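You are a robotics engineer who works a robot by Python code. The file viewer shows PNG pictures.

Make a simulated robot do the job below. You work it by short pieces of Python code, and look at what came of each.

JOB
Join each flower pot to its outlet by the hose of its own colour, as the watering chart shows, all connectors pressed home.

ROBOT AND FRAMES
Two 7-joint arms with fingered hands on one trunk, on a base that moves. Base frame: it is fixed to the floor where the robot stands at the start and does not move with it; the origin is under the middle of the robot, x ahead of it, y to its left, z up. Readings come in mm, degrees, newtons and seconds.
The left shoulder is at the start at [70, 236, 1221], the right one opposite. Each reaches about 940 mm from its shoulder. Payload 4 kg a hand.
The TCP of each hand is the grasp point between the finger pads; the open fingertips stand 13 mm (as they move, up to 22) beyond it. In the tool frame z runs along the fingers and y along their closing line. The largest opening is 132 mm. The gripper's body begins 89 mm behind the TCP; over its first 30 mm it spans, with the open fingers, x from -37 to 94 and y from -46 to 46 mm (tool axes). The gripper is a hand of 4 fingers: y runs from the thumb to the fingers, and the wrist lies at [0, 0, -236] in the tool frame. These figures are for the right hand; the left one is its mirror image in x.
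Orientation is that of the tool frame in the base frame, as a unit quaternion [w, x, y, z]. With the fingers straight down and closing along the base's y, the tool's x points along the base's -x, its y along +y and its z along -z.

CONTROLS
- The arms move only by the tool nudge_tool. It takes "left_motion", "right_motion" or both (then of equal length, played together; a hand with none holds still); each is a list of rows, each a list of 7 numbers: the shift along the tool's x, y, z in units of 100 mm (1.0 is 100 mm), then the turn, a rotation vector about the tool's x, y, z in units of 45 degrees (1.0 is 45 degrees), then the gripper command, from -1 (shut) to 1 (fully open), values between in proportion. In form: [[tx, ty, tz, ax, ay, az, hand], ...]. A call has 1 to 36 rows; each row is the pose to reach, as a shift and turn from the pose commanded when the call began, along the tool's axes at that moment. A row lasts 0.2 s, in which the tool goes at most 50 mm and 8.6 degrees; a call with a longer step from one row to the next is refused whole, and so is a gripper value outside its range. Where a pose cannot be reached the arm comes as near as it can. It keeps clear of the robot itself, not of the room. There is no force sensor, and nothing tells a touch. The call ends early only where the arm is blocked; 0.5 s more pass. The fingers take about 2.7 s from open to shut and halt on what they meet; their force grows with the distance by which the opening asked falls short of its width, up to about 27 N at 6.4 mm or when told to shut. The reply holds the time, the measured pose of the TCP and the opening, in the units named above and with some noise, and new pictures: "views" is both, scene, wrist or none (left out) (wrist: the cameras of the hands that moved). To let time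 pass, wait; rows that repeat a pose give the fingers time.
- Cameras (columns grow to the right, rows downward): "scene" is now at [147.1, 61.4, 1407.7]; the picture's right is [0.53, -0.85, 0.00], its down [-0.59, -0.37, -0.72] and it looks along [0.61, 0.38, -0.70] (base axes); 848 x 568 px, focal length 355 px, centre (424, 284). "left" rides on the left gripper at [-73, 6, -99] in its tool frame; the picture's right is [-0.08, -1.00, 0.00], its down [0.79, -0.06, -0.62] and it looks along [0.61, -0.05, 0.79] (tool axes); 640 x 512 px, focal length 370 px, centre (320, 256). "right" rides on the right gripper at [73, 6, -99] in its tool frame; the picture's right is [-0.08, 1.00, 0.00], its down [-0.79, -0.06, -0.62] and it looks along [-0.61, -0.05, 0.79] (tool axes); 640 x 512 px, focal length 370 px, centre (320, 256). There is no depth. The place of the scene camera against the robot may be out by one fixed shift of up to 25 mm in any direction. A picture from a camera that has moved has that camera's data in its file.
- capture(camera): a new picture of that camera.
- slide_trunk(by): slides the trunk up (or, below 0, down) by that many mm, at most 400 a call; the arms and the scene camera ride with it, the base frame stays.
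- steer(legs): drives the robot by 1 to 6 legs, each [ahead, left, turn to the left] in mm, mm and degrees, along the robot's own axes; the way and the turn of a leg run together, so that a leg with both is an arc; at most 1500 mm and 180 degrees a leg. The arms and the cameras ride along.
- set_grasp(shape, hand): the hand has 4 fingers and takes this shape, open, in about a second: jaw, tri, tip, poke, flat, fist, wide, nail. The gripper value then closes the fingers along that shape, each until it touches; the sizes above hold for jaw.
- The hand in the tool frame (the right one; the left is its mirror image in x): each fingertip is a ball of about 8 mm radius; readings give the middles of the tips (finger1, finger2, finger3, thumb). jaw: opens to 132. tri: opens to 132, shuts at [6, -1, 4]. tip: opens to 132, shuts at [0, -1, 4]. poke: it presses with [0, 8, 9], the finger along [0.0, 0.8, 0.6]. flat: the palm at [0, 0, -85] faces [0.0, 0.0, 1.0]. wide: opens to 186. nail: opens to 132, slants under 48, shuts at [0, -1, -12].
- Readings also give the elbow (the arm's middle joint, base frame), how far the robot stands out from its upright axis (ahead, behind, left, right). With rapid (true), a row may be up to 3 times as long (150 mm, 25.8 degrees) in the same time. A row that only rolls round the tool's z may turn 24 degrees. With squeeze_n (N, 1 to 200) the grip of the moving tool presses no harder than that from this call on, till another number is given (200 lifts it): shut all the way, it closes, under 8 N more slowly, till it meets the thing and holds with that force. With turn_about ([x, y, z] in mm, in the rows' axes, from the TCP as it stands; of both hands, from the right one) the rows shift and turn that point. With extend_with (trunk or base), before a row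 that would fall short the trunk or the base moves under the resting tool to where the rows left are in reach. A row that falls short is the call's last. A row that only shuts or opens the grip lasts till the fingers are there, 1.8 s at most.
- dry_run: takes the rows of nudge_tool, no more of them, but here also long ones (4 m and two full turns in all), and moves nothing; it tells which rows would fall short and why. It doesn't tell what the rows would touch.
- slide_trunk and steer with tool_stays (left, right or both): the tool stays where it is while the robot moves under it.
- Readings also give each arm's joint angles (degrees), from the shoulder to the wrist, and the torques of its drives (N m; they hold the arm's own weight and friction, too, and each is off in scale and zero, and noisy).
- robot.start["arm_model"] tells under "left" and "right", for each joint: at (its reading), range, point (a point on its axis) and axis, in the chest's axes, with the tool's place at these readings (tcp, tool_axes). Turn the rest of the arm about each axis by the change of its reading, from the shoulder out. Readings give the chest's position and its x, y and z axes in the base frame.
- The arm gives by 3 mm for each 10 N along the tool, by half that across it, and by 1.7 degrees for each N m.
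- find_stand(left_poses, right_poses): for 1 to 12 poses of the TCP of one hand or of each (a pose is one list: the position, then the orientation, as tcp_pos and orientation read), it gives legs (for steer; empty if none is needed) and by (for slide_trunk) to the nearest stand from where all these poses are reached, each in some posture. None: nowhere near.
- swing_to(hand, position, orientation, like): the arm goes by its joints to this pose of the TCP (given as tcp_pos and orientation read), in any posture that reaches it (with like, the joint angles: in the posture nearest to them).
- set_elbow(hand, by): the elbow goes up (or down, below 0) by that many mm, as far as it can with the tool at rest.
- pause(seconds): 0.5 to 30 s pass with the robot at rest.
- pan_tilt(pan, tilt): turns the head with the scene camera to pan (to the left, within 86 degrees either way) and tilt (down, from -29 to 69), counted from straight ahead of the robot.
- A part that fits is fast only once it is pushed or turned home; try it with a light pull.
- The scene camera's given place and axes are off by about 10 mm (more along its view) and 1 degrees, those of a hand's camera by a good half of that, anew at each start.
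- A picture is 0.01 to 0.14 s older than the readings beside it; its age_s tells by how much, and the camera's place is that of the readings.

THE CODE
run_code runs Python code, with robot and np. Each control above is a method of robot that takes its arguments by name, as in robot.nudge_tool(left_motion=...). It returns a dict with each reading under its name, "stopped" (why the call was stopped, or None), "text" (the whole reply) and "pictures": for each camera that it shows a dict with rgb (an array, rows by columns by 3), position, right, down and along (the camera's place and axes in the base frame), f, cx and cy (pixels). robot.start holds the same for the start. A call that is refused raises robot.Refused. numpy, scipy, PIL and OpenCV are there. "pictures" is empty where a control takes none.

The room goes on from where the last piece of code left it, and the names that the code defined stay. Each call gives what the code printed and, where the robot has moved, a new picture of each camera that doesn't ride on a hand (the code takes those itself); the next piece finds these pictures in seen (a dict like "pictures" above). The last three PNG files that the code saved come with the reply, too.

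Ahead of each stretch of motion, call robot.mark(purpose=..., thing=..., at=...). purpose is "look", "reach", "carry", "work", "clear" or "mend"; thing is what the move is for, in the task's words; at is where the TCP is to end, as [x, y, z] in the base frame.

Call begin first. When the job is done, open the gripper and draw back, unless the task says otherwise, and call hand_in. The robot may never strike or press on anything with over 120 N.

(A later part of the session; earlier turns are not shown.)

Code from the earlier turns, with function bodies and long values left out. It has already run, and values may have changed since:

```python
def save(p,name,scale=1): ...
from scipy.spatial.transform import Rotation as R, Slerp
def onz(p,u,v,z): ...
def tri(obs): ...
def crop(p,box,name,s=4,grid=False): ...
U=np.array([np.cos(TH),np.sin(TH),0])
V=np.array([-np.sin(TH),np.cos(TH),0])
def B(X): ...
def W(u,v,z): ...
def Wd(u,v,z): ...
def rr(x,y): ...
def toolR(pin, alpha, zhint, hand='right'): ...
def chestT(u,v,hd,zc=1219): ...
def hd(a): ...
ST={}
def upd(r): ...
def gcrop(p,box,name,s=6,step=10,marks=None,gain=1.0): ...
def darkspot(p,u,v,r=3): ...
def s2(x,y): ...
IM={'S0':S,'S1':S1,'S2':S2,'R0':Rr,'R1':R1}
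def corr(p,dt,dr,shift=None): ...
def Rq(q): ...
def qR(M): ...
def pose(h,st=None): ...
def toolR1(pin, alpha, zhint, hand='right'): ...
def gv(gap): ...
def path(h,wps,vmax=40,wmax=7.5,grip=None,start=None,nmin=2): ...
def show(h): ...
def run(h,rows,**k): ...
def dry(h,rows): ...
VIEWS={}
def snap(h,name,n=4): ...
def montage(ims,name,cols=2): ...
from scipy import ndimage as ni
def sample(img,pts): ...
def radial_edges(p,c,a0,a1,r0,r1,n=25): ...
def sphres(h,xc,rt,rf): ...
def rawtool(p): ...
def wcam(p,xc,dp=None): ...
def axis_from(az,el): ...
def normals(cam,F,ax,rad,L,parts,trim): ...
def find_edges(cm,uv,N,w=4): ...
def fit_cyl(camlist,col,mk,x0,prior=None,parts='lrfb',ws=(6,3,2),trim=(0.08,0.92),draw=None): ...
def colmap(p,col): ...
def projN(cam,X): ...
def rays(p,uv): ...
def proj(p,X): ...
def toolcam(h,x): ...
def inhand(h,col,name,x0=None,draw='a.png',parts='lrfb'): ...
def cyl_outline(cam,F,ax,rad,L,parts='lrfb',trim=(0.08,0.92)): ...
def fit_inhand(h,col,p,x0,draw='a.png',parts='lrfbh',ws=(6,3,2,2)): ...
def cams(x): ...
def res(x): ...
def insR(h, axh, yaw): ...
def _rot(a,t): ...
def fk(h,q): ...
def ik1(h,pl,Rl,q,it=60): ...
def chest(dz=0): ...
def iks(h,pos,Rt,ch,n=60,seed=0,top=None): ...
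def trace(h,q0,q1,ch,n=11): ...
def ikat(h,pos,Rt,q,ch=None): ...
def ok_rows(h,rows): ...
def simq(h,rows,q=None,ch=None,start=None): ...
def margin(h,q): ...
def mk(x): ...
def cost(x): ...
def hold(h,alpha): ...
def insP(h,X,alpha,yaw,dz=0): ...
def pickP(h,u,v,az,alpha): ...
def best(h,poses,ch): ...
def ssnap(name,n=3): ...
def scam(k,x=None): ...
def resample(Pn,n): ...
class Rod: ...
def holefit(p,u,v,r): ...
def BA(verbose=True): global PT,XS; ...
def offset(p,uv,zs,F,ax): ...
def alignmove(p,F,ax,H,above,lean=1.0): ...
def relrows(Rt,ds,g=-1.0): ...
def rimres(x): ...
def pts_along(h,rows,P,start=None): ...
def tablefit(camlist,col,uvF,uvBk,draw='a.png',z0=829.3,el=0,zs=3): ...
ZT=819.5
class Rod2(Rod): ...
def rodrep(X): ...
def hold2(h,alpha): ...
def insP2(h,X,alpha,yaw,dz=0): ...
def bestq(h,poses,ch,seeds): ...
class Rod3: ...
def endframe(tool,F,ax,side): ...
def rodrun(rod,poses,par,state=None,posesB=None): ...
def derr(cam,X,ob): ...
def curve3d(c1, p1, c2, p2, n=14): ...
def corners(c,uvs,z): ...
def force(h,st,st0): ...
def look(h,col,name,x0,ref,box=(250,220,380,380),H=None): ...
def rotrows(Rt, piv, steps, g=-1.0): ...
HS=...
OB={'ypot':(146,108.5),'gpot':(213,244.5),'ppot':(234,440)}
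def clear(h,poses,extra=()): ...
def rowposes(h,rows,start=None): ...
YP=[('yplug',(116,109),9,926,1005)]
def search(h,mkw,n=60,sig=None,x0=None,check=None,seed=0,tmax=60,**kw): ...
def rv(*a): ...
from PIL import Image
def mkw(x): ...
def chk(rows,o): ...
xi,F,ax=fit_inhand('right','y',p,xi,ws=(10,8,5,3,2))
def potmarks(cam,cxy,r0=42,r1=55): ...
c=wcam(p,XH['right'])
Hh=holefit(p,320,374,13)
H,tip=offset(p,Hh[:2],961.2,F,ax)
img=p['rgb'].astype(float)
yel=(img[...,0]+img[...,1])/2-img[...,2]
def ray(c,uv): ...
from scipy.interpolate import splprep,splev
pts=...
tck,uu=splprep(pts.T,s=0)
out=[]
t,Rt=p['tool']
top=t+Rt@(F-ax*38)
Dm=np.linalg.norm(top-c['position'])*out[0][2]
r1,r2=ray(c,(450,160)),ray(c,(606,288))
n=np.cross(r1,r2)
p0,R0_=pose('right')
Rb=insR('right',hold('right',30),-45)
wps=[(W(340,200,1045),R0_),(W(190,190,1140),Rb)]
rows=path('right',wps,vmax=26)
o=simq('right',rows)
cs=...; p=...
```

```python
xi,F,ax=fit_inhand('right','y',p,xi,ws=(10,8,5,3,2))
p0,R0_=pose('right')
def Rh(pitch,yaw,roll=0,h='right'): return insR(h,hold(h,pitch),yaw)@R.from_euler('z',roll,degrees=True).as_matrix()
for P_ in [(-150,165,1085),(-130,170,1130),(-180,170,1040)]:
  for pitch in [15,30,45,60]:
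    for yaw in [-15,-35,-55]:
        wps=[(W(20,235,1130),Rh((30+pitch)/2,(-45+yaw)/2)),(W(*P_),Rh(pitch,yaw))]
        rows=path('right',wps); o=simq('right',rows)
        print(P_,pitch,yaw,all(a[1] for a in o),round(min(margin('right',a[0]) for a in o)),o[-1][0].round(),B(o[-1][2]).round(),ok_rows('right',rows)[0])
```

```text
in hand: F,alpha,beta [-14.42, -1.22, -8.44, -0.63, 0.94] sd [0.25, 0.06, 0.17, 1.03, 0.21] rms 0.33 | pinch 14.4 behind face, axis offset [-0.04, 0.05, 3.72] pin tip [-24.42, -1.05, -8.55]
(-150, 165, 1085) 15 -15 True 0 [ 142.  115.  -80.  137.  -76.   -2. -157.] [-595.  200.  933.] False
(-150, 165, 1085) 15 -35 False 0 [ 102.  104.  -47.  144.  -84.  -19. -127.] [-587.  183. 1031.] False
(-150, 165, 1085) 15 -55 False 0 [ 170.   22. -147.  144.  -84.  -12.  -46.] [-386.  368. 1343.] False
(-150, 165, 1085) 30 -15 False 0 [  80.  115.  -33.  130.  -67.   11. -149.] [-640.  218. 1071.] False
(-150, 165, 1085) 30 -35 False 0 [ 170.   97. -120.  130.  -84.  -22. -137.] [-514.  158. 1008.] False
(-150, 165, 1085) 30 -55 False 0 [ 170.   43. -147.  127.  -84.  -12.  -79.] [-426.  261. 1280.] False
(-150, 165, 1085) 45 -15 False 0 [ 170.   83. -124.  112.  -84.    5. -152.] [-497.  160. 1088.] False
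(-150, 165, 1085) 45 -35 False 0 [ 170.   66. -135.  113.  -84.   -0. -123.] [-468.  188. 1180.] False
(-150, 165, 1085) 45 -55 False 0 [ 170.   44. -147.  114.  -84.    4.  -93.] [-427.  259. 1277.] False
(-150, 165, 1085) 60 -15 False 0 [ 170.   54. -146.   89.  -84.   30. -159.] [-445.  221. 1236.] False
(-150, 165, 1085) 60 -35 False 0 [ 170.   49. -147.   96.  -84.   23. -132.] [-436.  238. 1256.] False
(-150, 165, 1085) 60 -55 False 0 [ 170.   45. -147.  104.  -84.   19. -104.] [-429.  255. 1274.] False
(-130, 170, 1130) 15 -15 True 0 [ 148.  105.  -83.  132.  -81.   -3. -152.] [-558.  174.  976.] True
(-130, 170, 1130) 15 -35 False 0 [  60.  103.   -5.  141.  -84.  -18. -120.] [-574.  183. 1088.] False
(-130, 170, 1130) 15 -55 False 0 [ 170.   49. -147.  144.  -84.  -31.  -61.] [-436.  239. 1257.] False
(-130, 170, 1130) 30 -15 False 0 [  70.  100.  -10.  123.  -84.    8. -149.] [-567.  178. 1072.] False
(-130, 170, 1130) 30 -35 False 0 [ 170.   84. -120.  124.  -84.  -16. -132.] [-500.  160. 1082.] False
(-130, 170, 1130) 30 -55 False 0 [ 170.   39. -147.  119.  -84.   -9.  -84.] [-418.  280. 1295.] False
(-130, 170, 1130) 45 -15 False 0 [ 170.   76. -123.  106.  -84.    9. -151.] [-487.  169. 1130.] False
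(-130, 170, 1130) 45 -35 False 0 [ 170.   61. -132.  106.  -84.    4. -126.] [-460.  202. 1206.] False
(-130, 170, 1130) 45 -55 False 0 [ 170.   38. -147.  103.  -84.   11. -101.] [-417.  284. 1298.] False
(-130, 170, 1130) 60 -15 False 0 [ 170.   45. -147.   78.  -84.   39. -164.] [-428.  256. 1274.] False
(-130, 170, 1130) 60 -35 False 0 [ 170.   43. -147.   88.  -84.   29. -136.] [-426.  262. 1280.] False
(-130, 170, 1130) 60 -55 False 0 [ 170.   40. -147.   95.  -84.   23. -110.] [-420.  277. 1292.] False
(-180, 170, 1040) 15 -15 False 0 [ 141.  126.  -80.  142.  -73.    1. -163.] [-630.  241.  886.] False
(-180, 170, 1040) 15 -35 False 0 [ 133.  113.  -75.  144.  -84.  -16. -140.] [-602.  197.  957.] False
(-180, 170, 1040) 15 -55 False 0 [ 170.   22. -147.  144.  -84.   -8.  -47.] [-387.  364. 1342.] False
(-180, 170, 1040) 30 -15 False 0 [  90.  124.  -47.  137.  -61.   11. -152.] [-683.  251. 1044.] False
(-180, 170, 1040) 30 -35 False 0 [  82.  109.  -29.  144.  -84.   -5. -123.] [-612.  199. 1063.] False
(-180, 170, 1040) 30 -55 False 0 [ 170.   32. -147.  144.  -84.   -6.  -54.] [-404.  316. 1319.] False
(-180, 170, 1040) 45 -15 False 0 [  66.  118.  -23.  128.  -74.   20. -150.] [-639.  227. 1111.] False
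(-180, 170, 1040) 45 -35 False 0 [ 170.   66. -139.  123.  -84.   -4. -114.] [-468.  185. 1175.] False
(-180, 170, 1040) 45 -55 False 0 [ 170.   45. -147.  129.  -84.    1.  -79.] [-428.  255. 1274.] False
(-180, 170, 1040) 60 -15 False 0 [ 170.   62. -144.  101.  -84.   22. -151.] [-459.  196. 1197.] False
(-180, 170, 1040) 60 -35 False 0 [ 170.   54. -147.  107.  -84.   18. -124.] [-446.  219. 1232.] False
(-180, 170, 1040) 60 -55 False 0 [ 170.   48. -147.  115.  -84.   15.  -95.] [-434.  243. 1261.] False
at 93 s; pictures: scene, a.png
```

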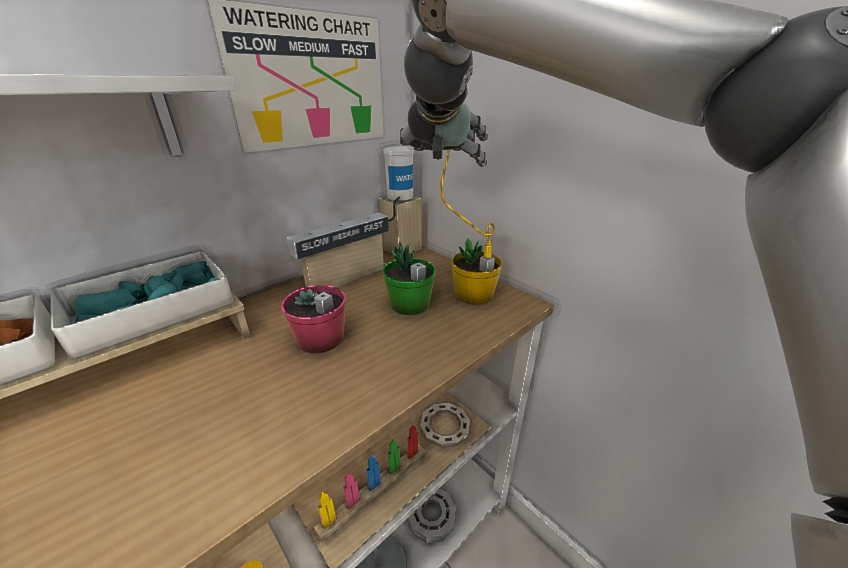

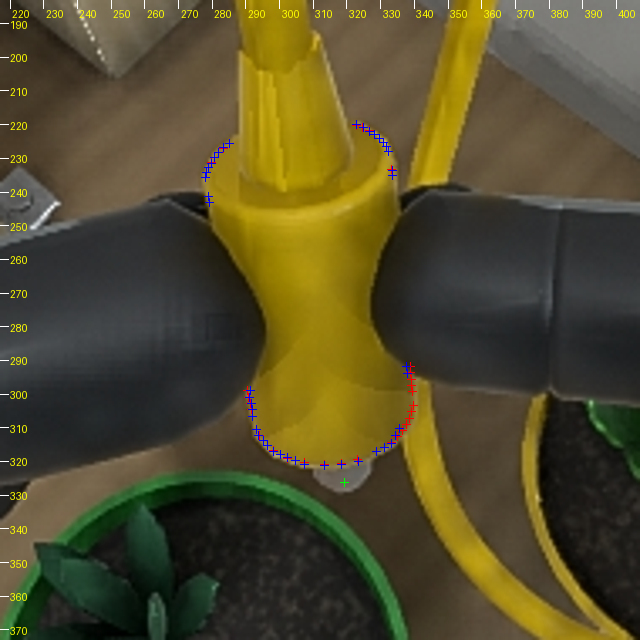

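```python
def mkw(x): return [(W(50+x[0],215+x[1],1125+x[2]),Rh(15+x[3],-28+x[4],x[5])),(W(-88,165,1118),Rh(8+x[6],-12+x[7],x[8])),(W(-135,165,1135),Rh(8+x[6],-12+x[7],x[8]))]
x=search('right',mkw,n=80,sig=np.array([10,10,10,8,8,8,8,8,10.]),x0=np.zeros(9),vmax=32)
rows=path('right',mkw(x)[:2],vmax=32); print(len(rows),ok_rows('right',rows),clear('right',rowposes('right',rows),YP))
for (t,Rt),o in zip(rowposes('right',rows),simq('right',rows)): print(B(t).round(),round(np.linalg.norm(t+Rt@(F-ax*36)-W(116,109,961))),np.round([Rt[:,2]@U,Rt[:,2]@V,Rt[2,2]],2),o[0].round(),B(o[2]).round())
```

```text
13.4 [20.0, -24.0, 21.0, -8.0, 2.0, -4.0, -10.0, 8.0, 16.0] 13 True  min margin 12 [ 150.  123.  -92.  132.  -56.    4. -156.]
12 (True, 'every row is in reach') {}
[ 180.  189. 1141.] 228 [ 0.6 -0.6 -0.5] [ 139.   34. -118.   79.  -75.  -19. -116.] [-278.  277. 1240.]
[ 160.  190. 1143.] 226 [ 0.7 -0.6 -0.4] [ 143.   40. -121.   89.  -71.  -22. -115.] [-311.  255. 1239.]
[ 135.  191. 1145.] 224 [ 0.8 -0.6 -0.3] [ 147.   48. -123.  101.  -67.  -28. -117.] [-352.  227. 1225.]
[ 108.  191. 1146.] 225 [ 0.8 -0.5 -0.2] [ 150.   57. -124.  111.  -62.  -34. -123.] [-392.  200. 1199.]
[  82.  191. 1146.] 228 [ 0.9 -0.5 -0.1] [ 152.   67. -124.  119.  -56.  -38. -133.] [-430.  175. 1156.]
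[  53.  191. 1145.] 234 [ 0.9 -0.4 -0.1] [ 153.   78. -122.  124.  -52.  -37. -142.] [-466.  160. 1104.]
[  24.  188. 1143.] 241 [ 0.9 -0.3 -0.1] [ 154.   88. -118.  127.  -50.  -32. -147.] [-496.  155. 1052.]
[  -4.  184. 1138.] 248 [ 1.  -0.3 -0.1] [ 153.   97. -113.  130.  -49.  -26. -151.] [-523.  160. 1004.]
[ -33.  178. 1132.] 258 [ 1.  -0.2 -0. ] [ 152.  106. -109.  131.  -49.  -18. -155.] [-546.  172.  960.]
[ -60.  172. 1126.] 269 [ 1.  -0.1 -0. ] [ 151.  113. -106.  131.  -48.  -10. -157.] [-566.  189.  923.]
[ -81.  167. 1120.] 279 [ 1.  -0.1  0. ] [ 151.  118. -103.  131.  -48.   -4. -159.] [-578.  203.  901.]
[ -88.  165. 1118.] 282 [ 1.  -0.1  0. ] [ 150.  120. -102.  131.  -48.   -2. -159.] [-584.  209.  894.]
at 93 s; pictures: scene
```

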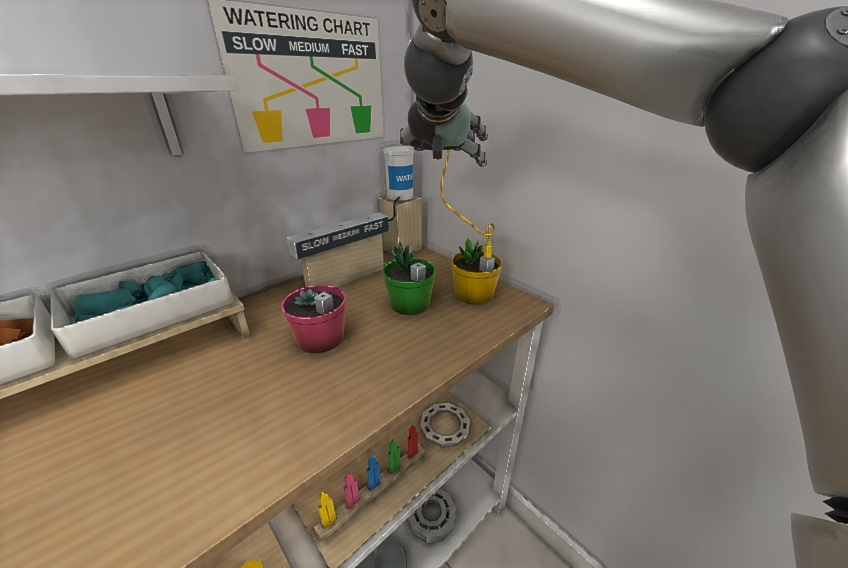

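```python
w=mkw(x); Rfr=w[1][1]; w=[w[0],(W(-70,165,1118),Rfr)]
rows=path('right',w,vmax=30); print(len(rows),ok_rows('right',rows))
robot.mark(purpose='mend',thing='loop in the yellow hose',at=[float(v) for v in w[-1][0]])
r=run('right',rows)
def both(n,box=(430,120,640,320)):
    global p,cs
    cs=ssnap('S'+n,4); gcrop(IM['S'+n],box,'a.png',5.5,marks=potmarks(cs,OB['ypot'])[:24:2],gain=1.3)
    p=snap('right','R'+n,1); p['tool']=rawtool(p); gcrop(p,(0,0,640,512),'b.png',2,step=40,gain=1.2)
both('38')
xi,F,ax=fit_inhand('right','y',p,xi,ws=(10,8,5,3,2),draw='c.png')
```

```text
12 (True, 'every row is in reach')
t 95.9 stopped None tcp [ -69.7  163.3 1116.3] z [0.997, -0.072, 0.036] gap 6.7 
 q [145.1, 117.1, -102.7, 129.1, -41.9, -2.6, -159.6] elbow [-586.3  205.6  910.4] chest [-443.7  743.8 1021.2] 
 tips [[23.2, 77.1, 4.3], [0.6, 11.1, -10.5], [-22.8, 77.8, 3.9], [0.1, -14.2, -12.6]] 
 tau [3.15, -13.55, 8.11, -0.91, 2.14, 0.03, -0.19]
in hand: F,alpha,beta [-14.28, -1.3, -8.26, -1.18, 0.55] sd [0.25, 0.04, 0.16, 1.07, 0.18] rms 0.31 | pinch 14.2 behind face, axis offset [-0.08, 0.06, 4.04] pin tip [-24.27, -1.21, -8.46]
at 96 s; pictures: scene, a.png, b.png, c.png
```

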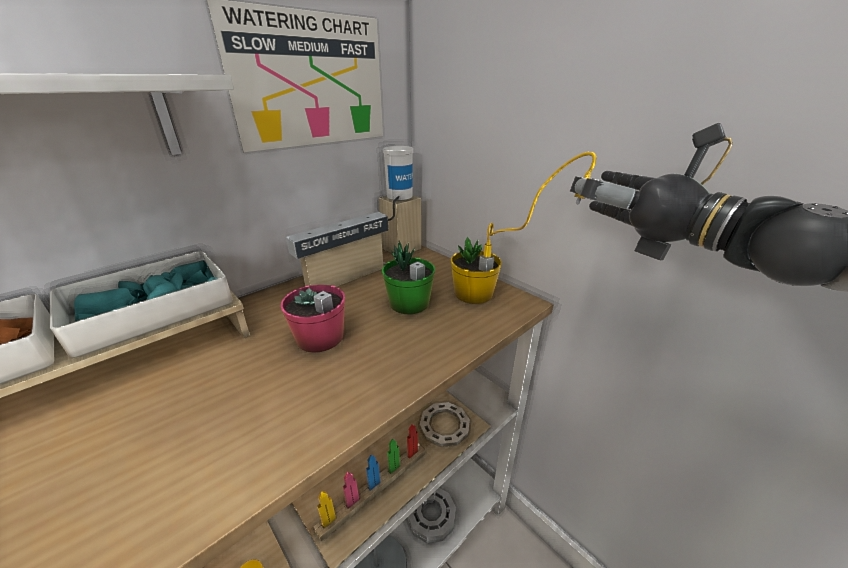

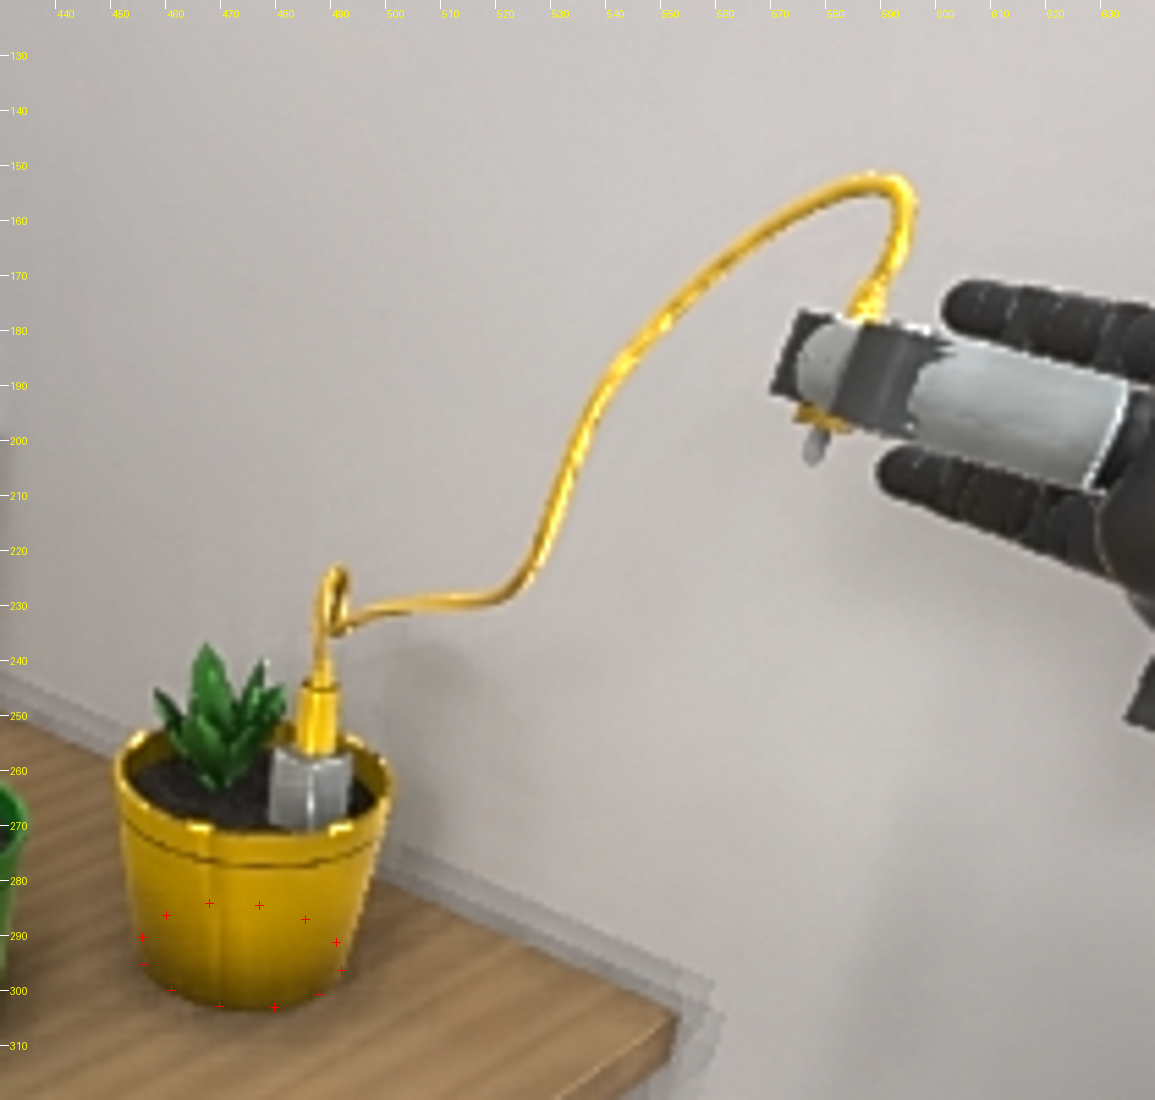

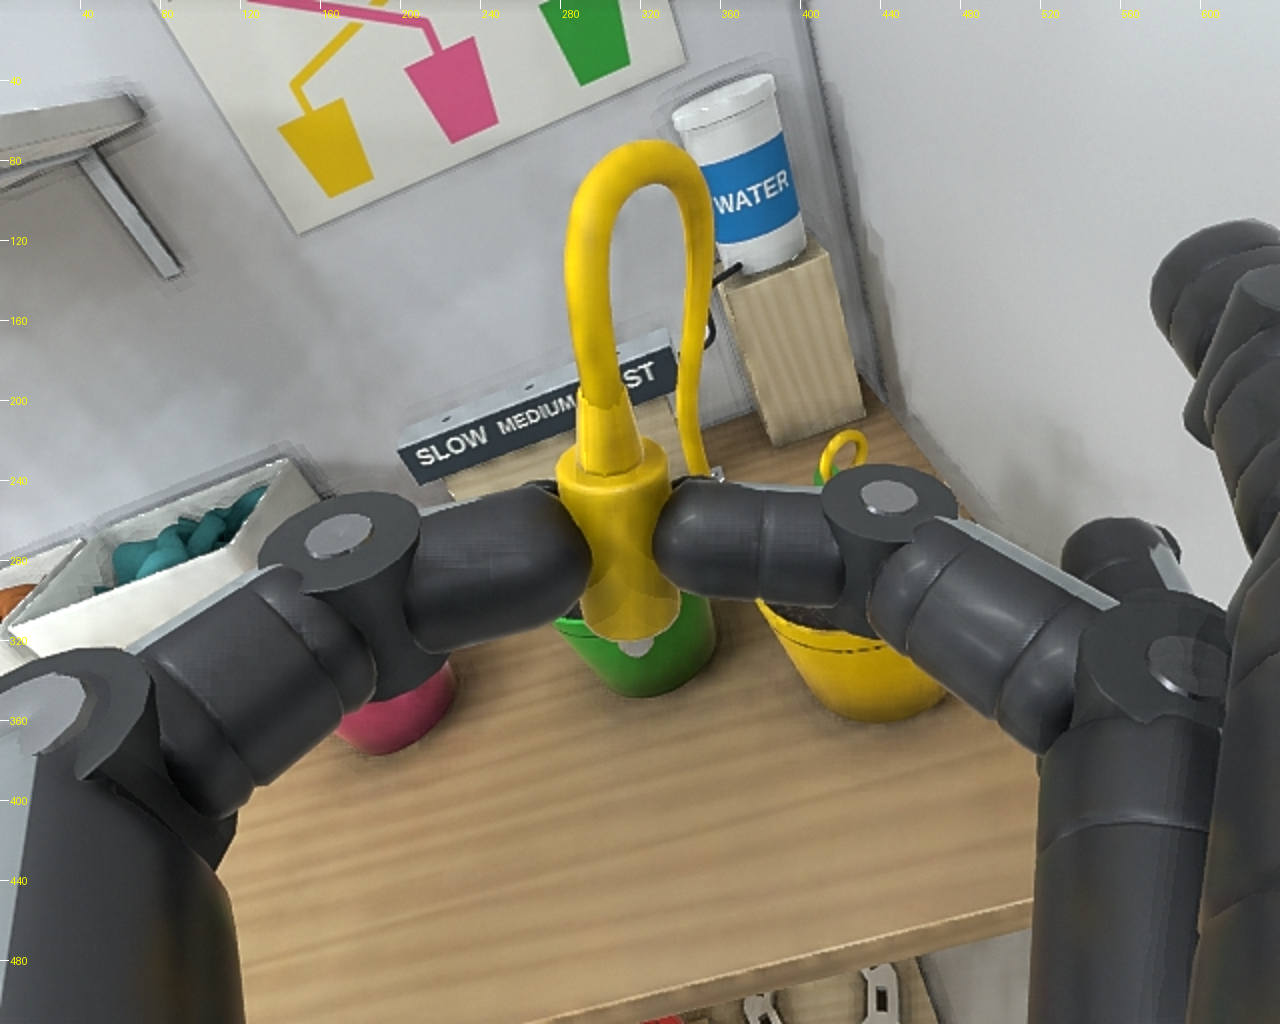

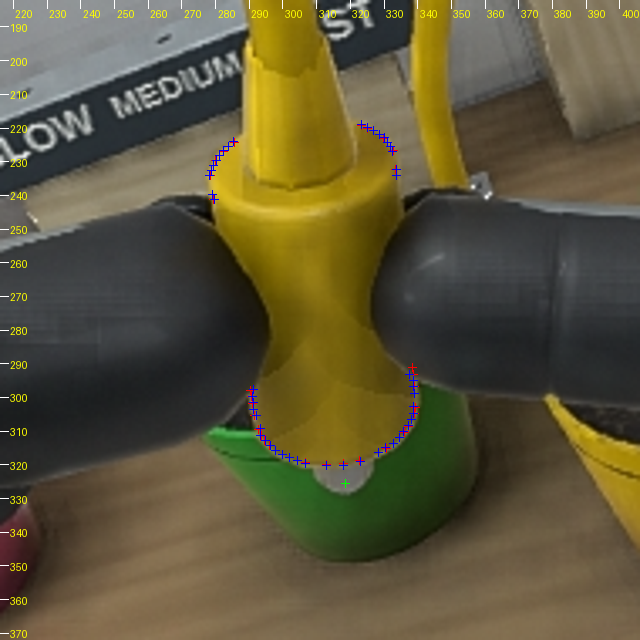

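```python
dirv=np.array([-0.50,0.12,0.86]); dirv/=np.linalg.norm(dirv); TOPy=np.array([116,109,961.])
def pullpose(d,Rt): return W(*(TOPy+dirv*d))-Rt@(F-ax*36)
for pitch in [0,15,30,45]:
    for yaw,roll in [(-4,16),(-12,10),(-12,0),(-22,0)]:
        Rt=Rh(pitch,yaw,roll); rows=path('right',[(pullpose(295,Rt),Rt),(pullpose(350,Rt),Rt)]); o=simq('right',rows)
        print(pitch,yaw,roll,all(a[1] for a in o),round(min(margin('right',a[0]) for a in o)),o[-1][0].round(),B(o[-1][2]).round(),ok_rows('right',rows)[0])
```

```text
0 -4 16 True 13 [ 150.   96.  -94.  115.  -54.   -0. -149.] [-530.  160. 1012.] True
0 -12 10 True 13 [ 149.   95.  -93.  119.  -58.  -11. -150.] [-526.  159. 1021.] True
0 -12 0 True 8 [ 147.   95.  -91.  118.  -57.  -10. -161.] [-527.  159. 1020.] True
0 -22 0 True 12 [ 149.   91.  -92.  123.  -64.  -23. -152.] [-514.  157. 1041.] True
15 -4 16 True 9 [ 151.   85.  -89.  104.  -75.    6. -148.] [-499.  157. 1074.] True
15 -12 10 True 6 [ 152.   83.  -89.  108.  -78.   -3. -147.] [-494.  158. 1083.] True
15 -12 0 True 6 [ 152.   84.  -89.  108.  -78.   -3. -157.] [-495.  158. 1082.] True
15 -22 0 True 1 [ 153.   80.  -91.  112.  -83.  -12. -146.] [-485.  161. 1102.] True
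30 -4 16 False 0 [ 170.   72. -112.   91.  -84.   15. -151.] [-487.  178. 1154.] True
30 -12 10 False 0 [ 170.   71. -112.   95.  -84.    8. -148.] [-485.  180. 1158.] True
30 -12 0 False 0 [ 170.   71. -112.   94.  -84.    8. -159.] [-485.  179. 1157.] True
30 -22 0 False 0 [ 170.   68. -115.   98.  -84.    1. -148.] [-480.  185. 1172.] True
45 -4 16 False 0 [ 170.   51. -131.   69.  -84.   33. -160.] [-445.  233. 1249.] True
45 -12 10 False 0 [ 170.   51. -130.   73.  -84.   26. -156.] [-446.  234. 1250.] True
45 -12 0 False 0 [ 170.   51. -130.   72.  -84.   27. -167.] [-445.  235. 1251.] True
45 -22 0 False 0 [ 170.   48. -132.   74.  -84.   22. -156.] [-439.  246. 1264.] True
at 96 s; pictures: scene
```

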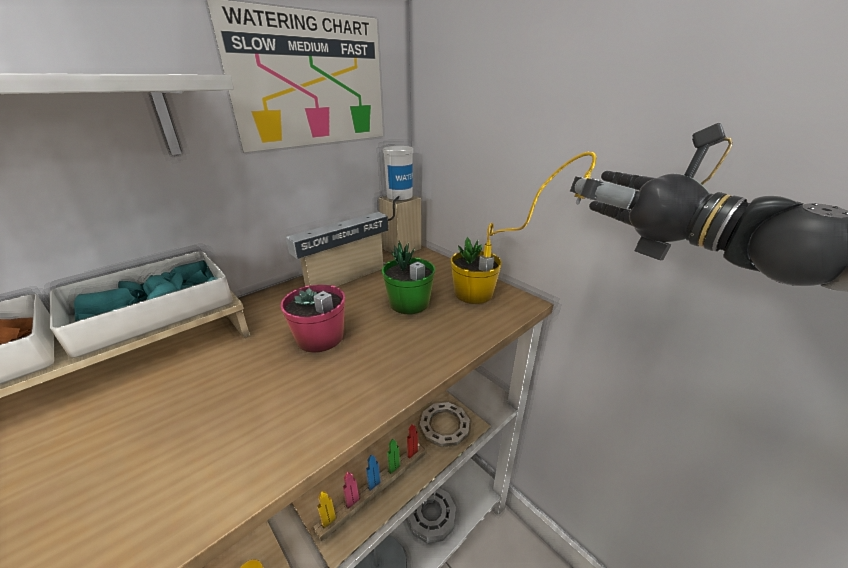

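```python
Rpl=Rh(15,-10,10); tg=pullpose(302,Rpl)
rows=path('right',[(tg,Rpl)],vmax=22); print(len(rows),ok_rows('right',rows))
robot.mark(purpose='mend',thing='loop in the yellow hose',at=[float(v) for v in tg])
r=run('right',rows)
both('39',(430,60,640,320))
xi,F,ax=fit_inhand('right','y',p,xi,ws=(10,8,5,3,2),draw='c.png')
```

```text
7 (True, 'every row is in reach')
t 97.5 stopped None tcp [ -32.2  146.6 1197.7] z [0.95, -0.166, -0.264] gap 6.6 
 q [144.1, 87.7, -88.3, 110.5, -70.7, -3.0, -149.4] elbow [-498.6  159.  1061.1] chest [-443.2  743.8 1021.2] 
 tips [[23.2, 77.1, 4.3], [0.6, 11.1, -10.5], [-22.8, 77.8, 3.9], [0.1, -14.2, -12.6]] 
 tau [7.84, -13.44, 7.83, -2.45, 1.97, -0.4, -0.06]
in hand: F,alpha,beta [-14.43, -1.33, -8.29, -2.11, 0.46] sd [0.25, 0.04, 0.15, 1.09, 0.18] rms 0.31 | pinch 14.3 behind face, axis offset [-0.16, 0.05, 4.23] pin tip [-24.42, -1.25, -8.66]
at 98 s; pictures: scene, a.png, b.png, c.png
```

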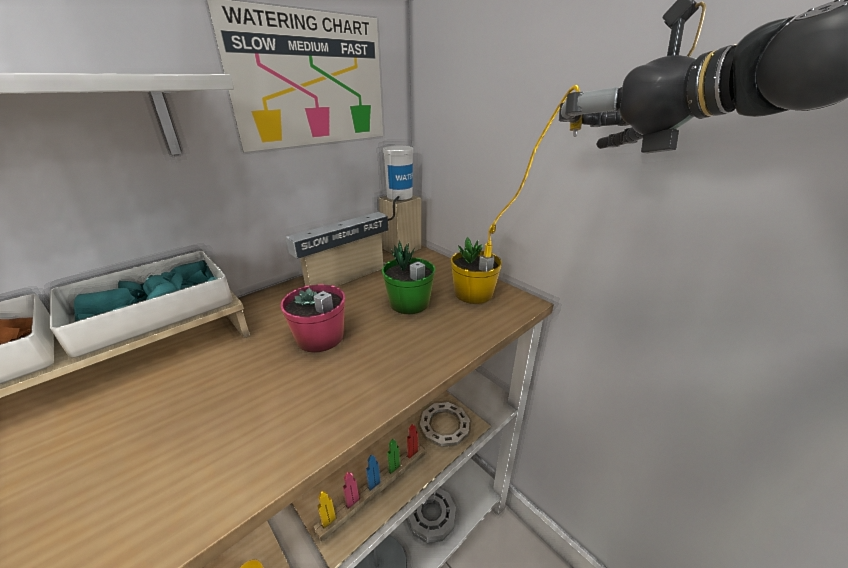

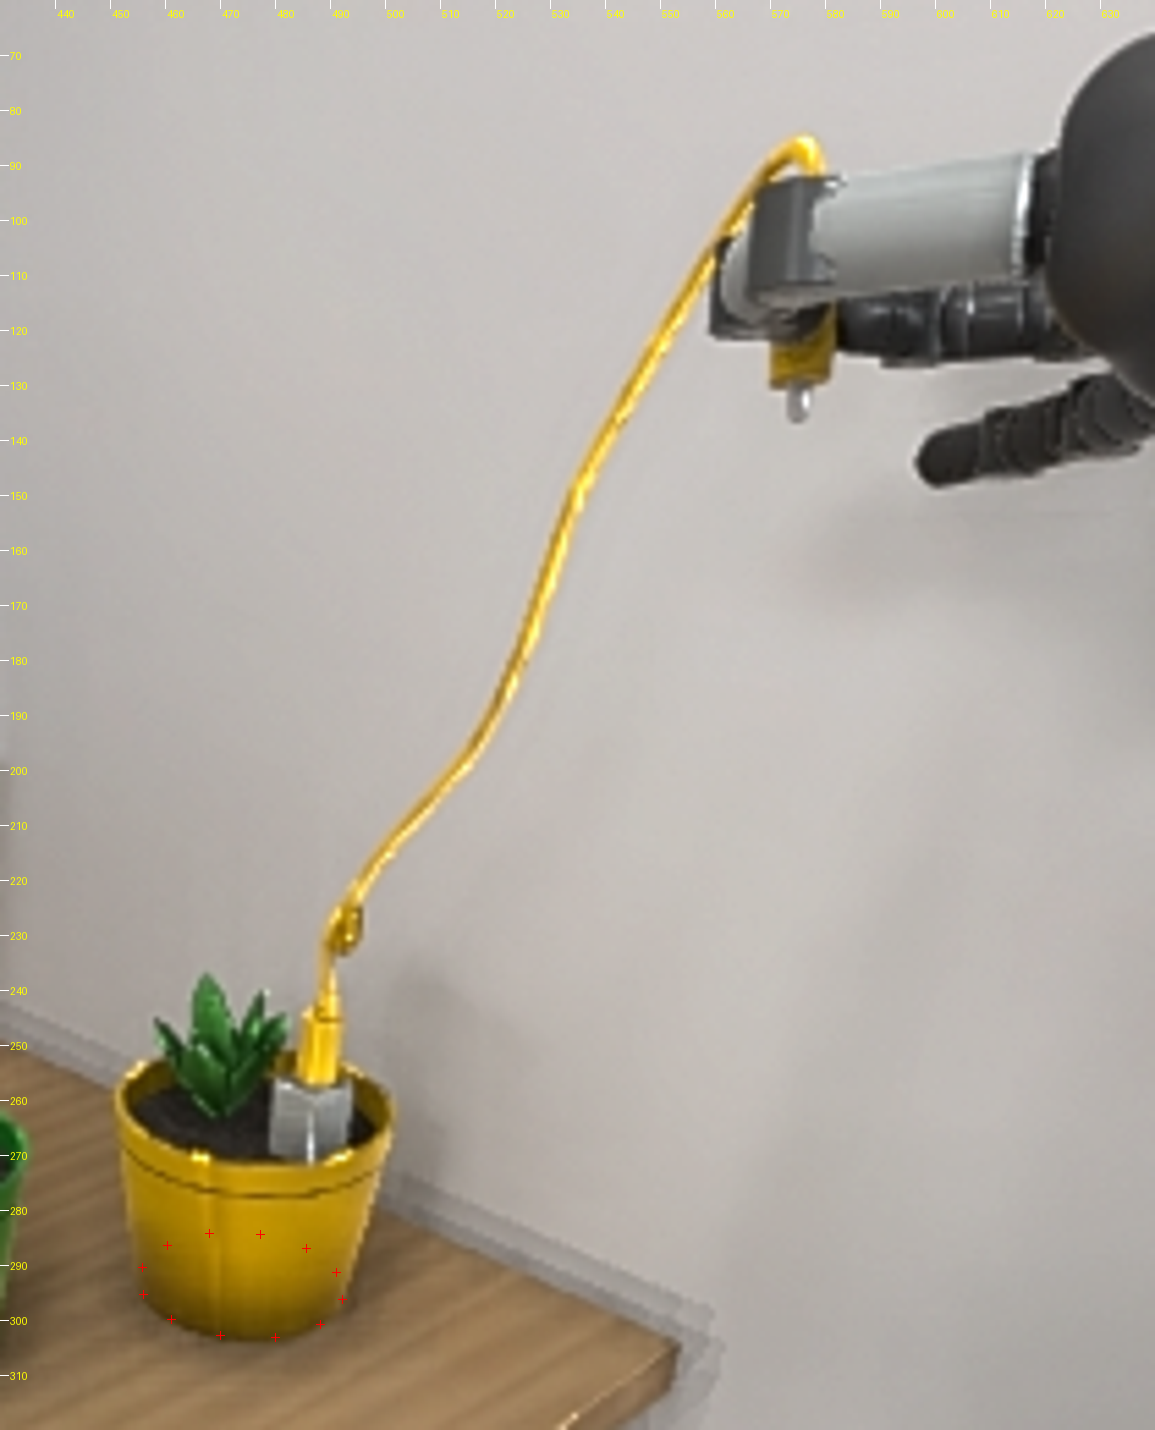

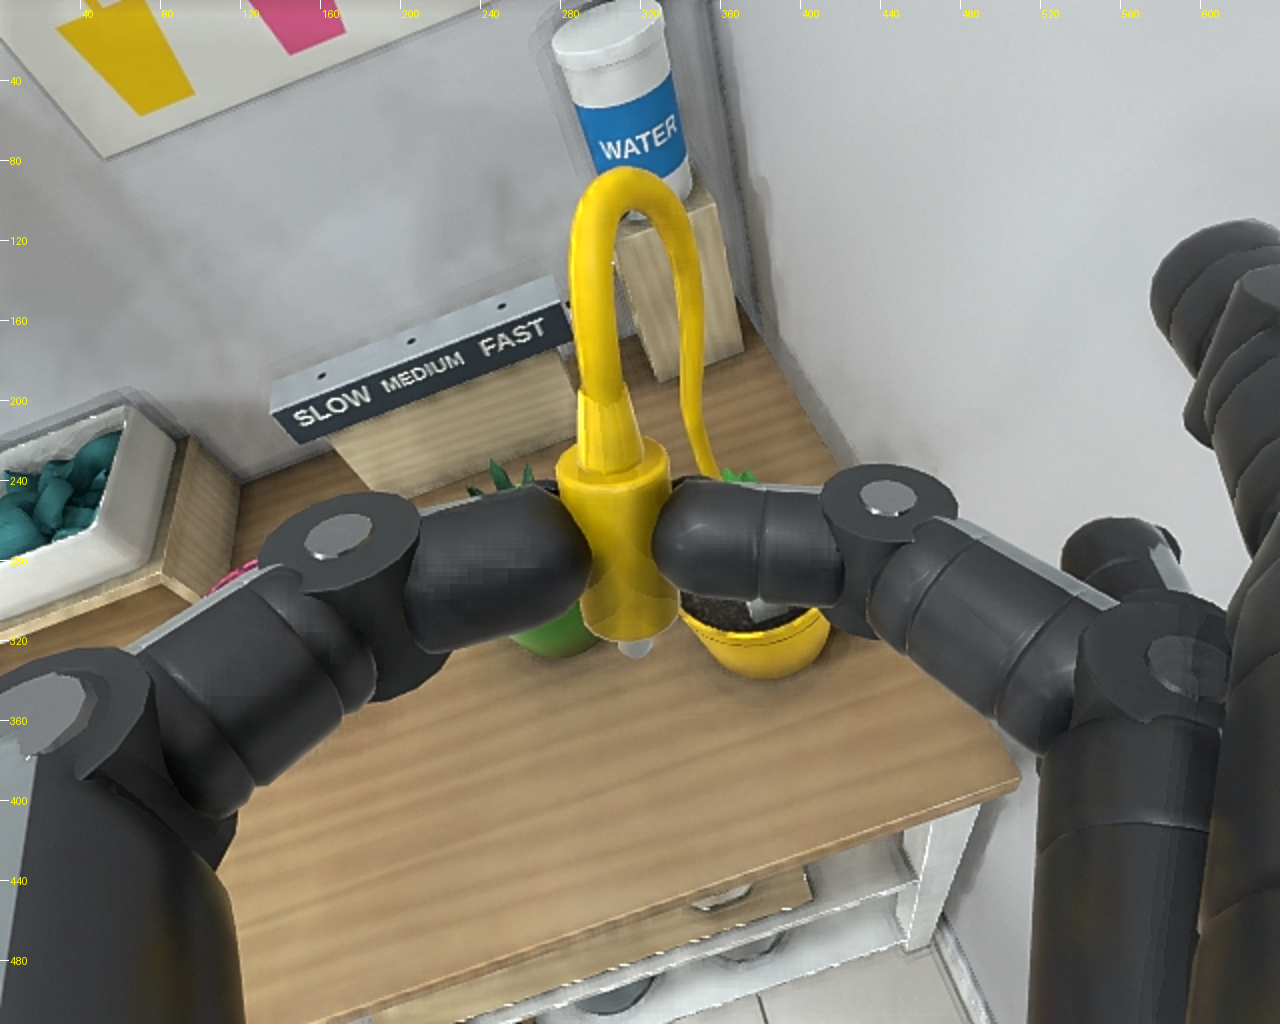

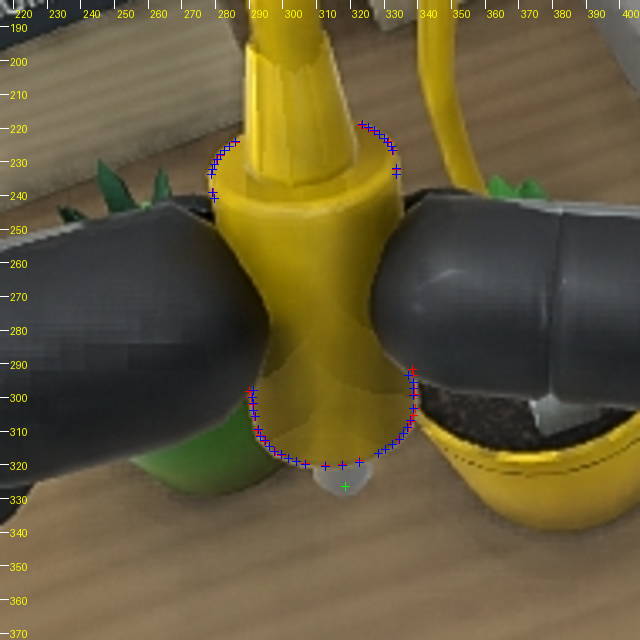

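```python
cs=ssnap('S39',12)
ims=[gcrop(IM[n],(474,205,514,262),None,12,gain=1.2) for n in ['S37','S38','S39']]
im=Image.new('RGB',(480*3,ims[0].size[1]))
for i,a in enumerate(ims): im.paste(a,(480*i,0))
im.save('a.png')
gcrop(VIEWS['R38'],(390,200,460,250),'b.png',12);
gcrop(VIEWS['R37'],(400,320,500,400),'c.png',10);
```

```text
at 98 s; pictures: a.png, b.png, c.png
```

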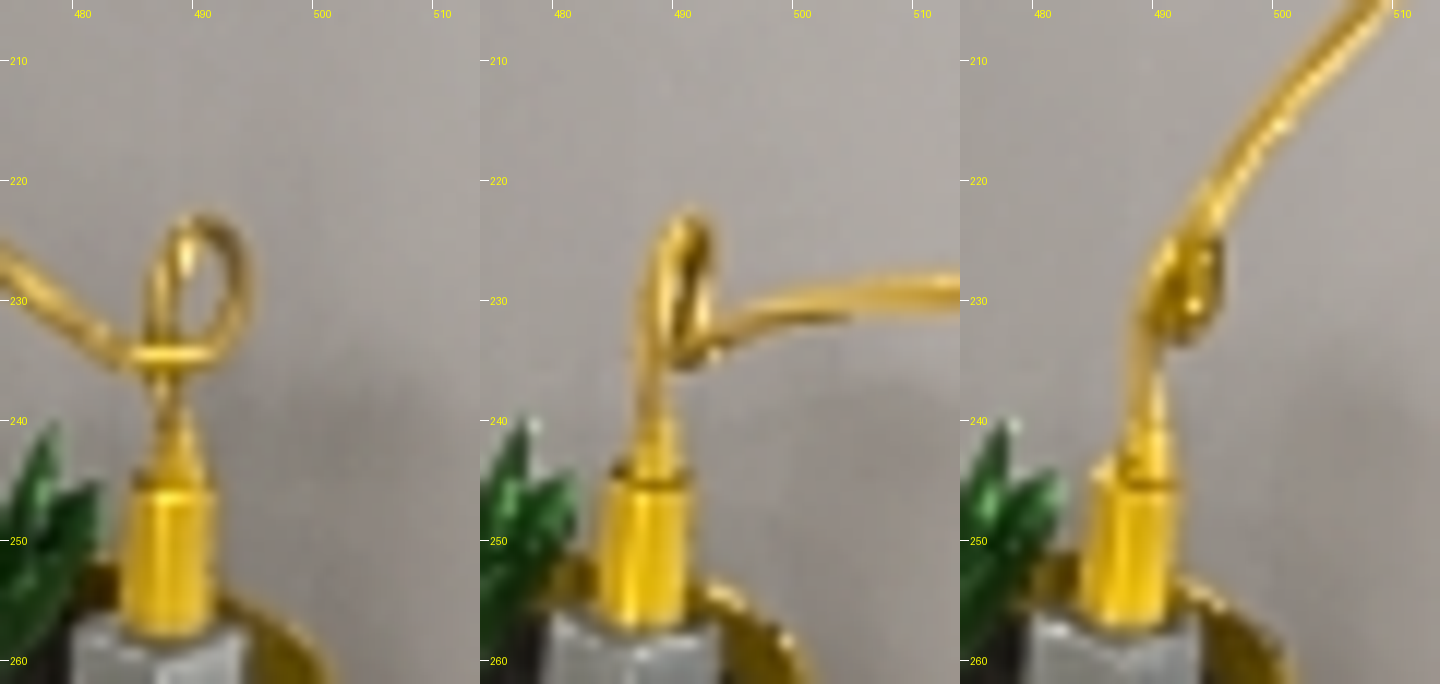

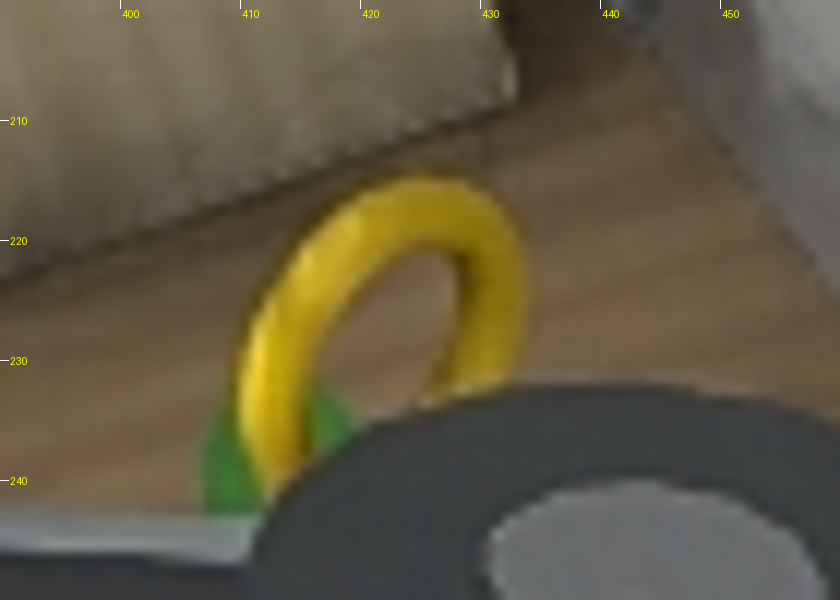

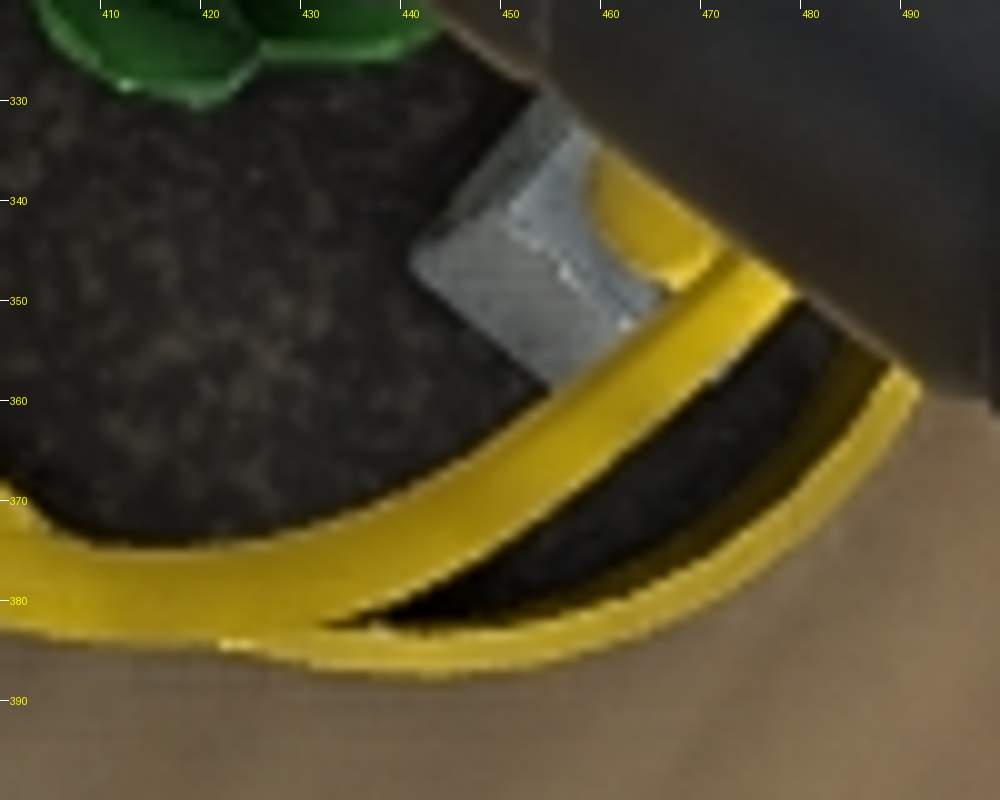

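```python
dirv=np.array([-0.46,0.05,0.885]); dirv/=np.linalg.norm(dirv)
for pitch,yaw,roll in [(15,0,10),(15,8,14),(15,12,18),(10,15,20),(20,5,10)]:
    Rt=Rh(pitch,yaw,roll); rows=path('right',[(pullpose(324,Rt),Rt)],vmax=12); o=simq('right',rows)
    print(pitch,yaw,roll,len(rows),round(min(margin('right',a[0]) for a in o)),o[-1][0].round(),ok_rows('right',rows)[0],clear('right',rowposes('right',rows)),np.degrees(R.from_matrix(Rt@Rpl.T).as_rotvec())@Wd(*dirv))
```

```text
15 0 10 5 9 [ 146.   85.  -90.   97.  -69.   10. -163.] True {'wall': (23, 7)} 8.861860675792325
15 8 14 5 6 [ 146.   84.  -91.   90.  -69.   20. -166.] True {} 13.238547298702033
15 12 18 5 6 [ 146.   83.  -92.   87.  -69.   25. -166.] True {'wall': (21, 18)} 14.061708029309449
10 15 20 6 8 [ 143.   87.  -91.   89.  -62.   28. -164.] True {'wall': (10, 18)} 15.313860390123516
20 5 10 5 3 [ 150.   80.  -94.   88.  -75.   17. -169.] True {'wall': (23, 7)} 13.434400473956172
at 98 s; pictures: scene
```

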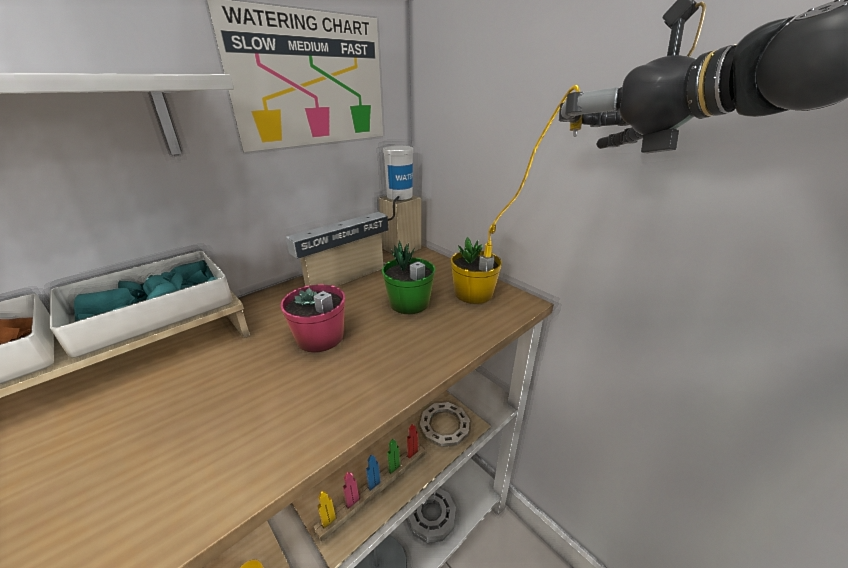

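```python
dirv=np.array([-0.44,0.11,0.89]); dirv/=np.linalg.norm(dirv)
tg=pullpose(323,Rpl); rows=path('right',[(tg,Rpl)],vmax=10); print(len(rows),ok_rows('right',rows),clear('right',rowposes('right',rows)))
robot.mark(purpose='mend',thing='loop in the yellow hose',at=[float(v) for v in tg])
r=run('right',rows)
both('40',(430,40,620,320))
xi,F,ax=fit_inhand('right','y',p,xi,ws=(10,8,5,3,2),draw='c.png')
gcrop(IM['S40'],(464,195,524,275),'c.png',12,gain=1.2);
```

```text
5 (True, 'every row is in reach') {}
t 99.7 stopped None tcp [ -24.9  147.3 1225. ] z [0.95, -0.173, -0.258] gap 6.1 
 q [144.4, 83.5, -86.7, 106.0, -72.4, -2.8, -150.3] elbow [-485.8  157.7 1079.7] chest [-442.8  744.3 1021.3] 
 tips [[23.2, 77.1, 4.3], [0.6, 11.1, -10.5], [-22.8, 77.8, 3.9], [0.1, -14.2, -12.6]] 
 tau [8.94, -14.33, 8.26, -2.97, 2.13, -0.35, -0.1]
in hand: F,alpha,beta [-14.5, -1.53, -9.44, -6.38, -0.15] sd [0.2, 0.04, 0.13, 1.22, 0.18] rms 0.2 | pinch 14.1 behind face, axis offset [-0.46, 0.01, 4.13] pin tip [-24.44, -1.55, -10.55]
at 100 s; pictures: scene, a.png, b.png, c.png
```

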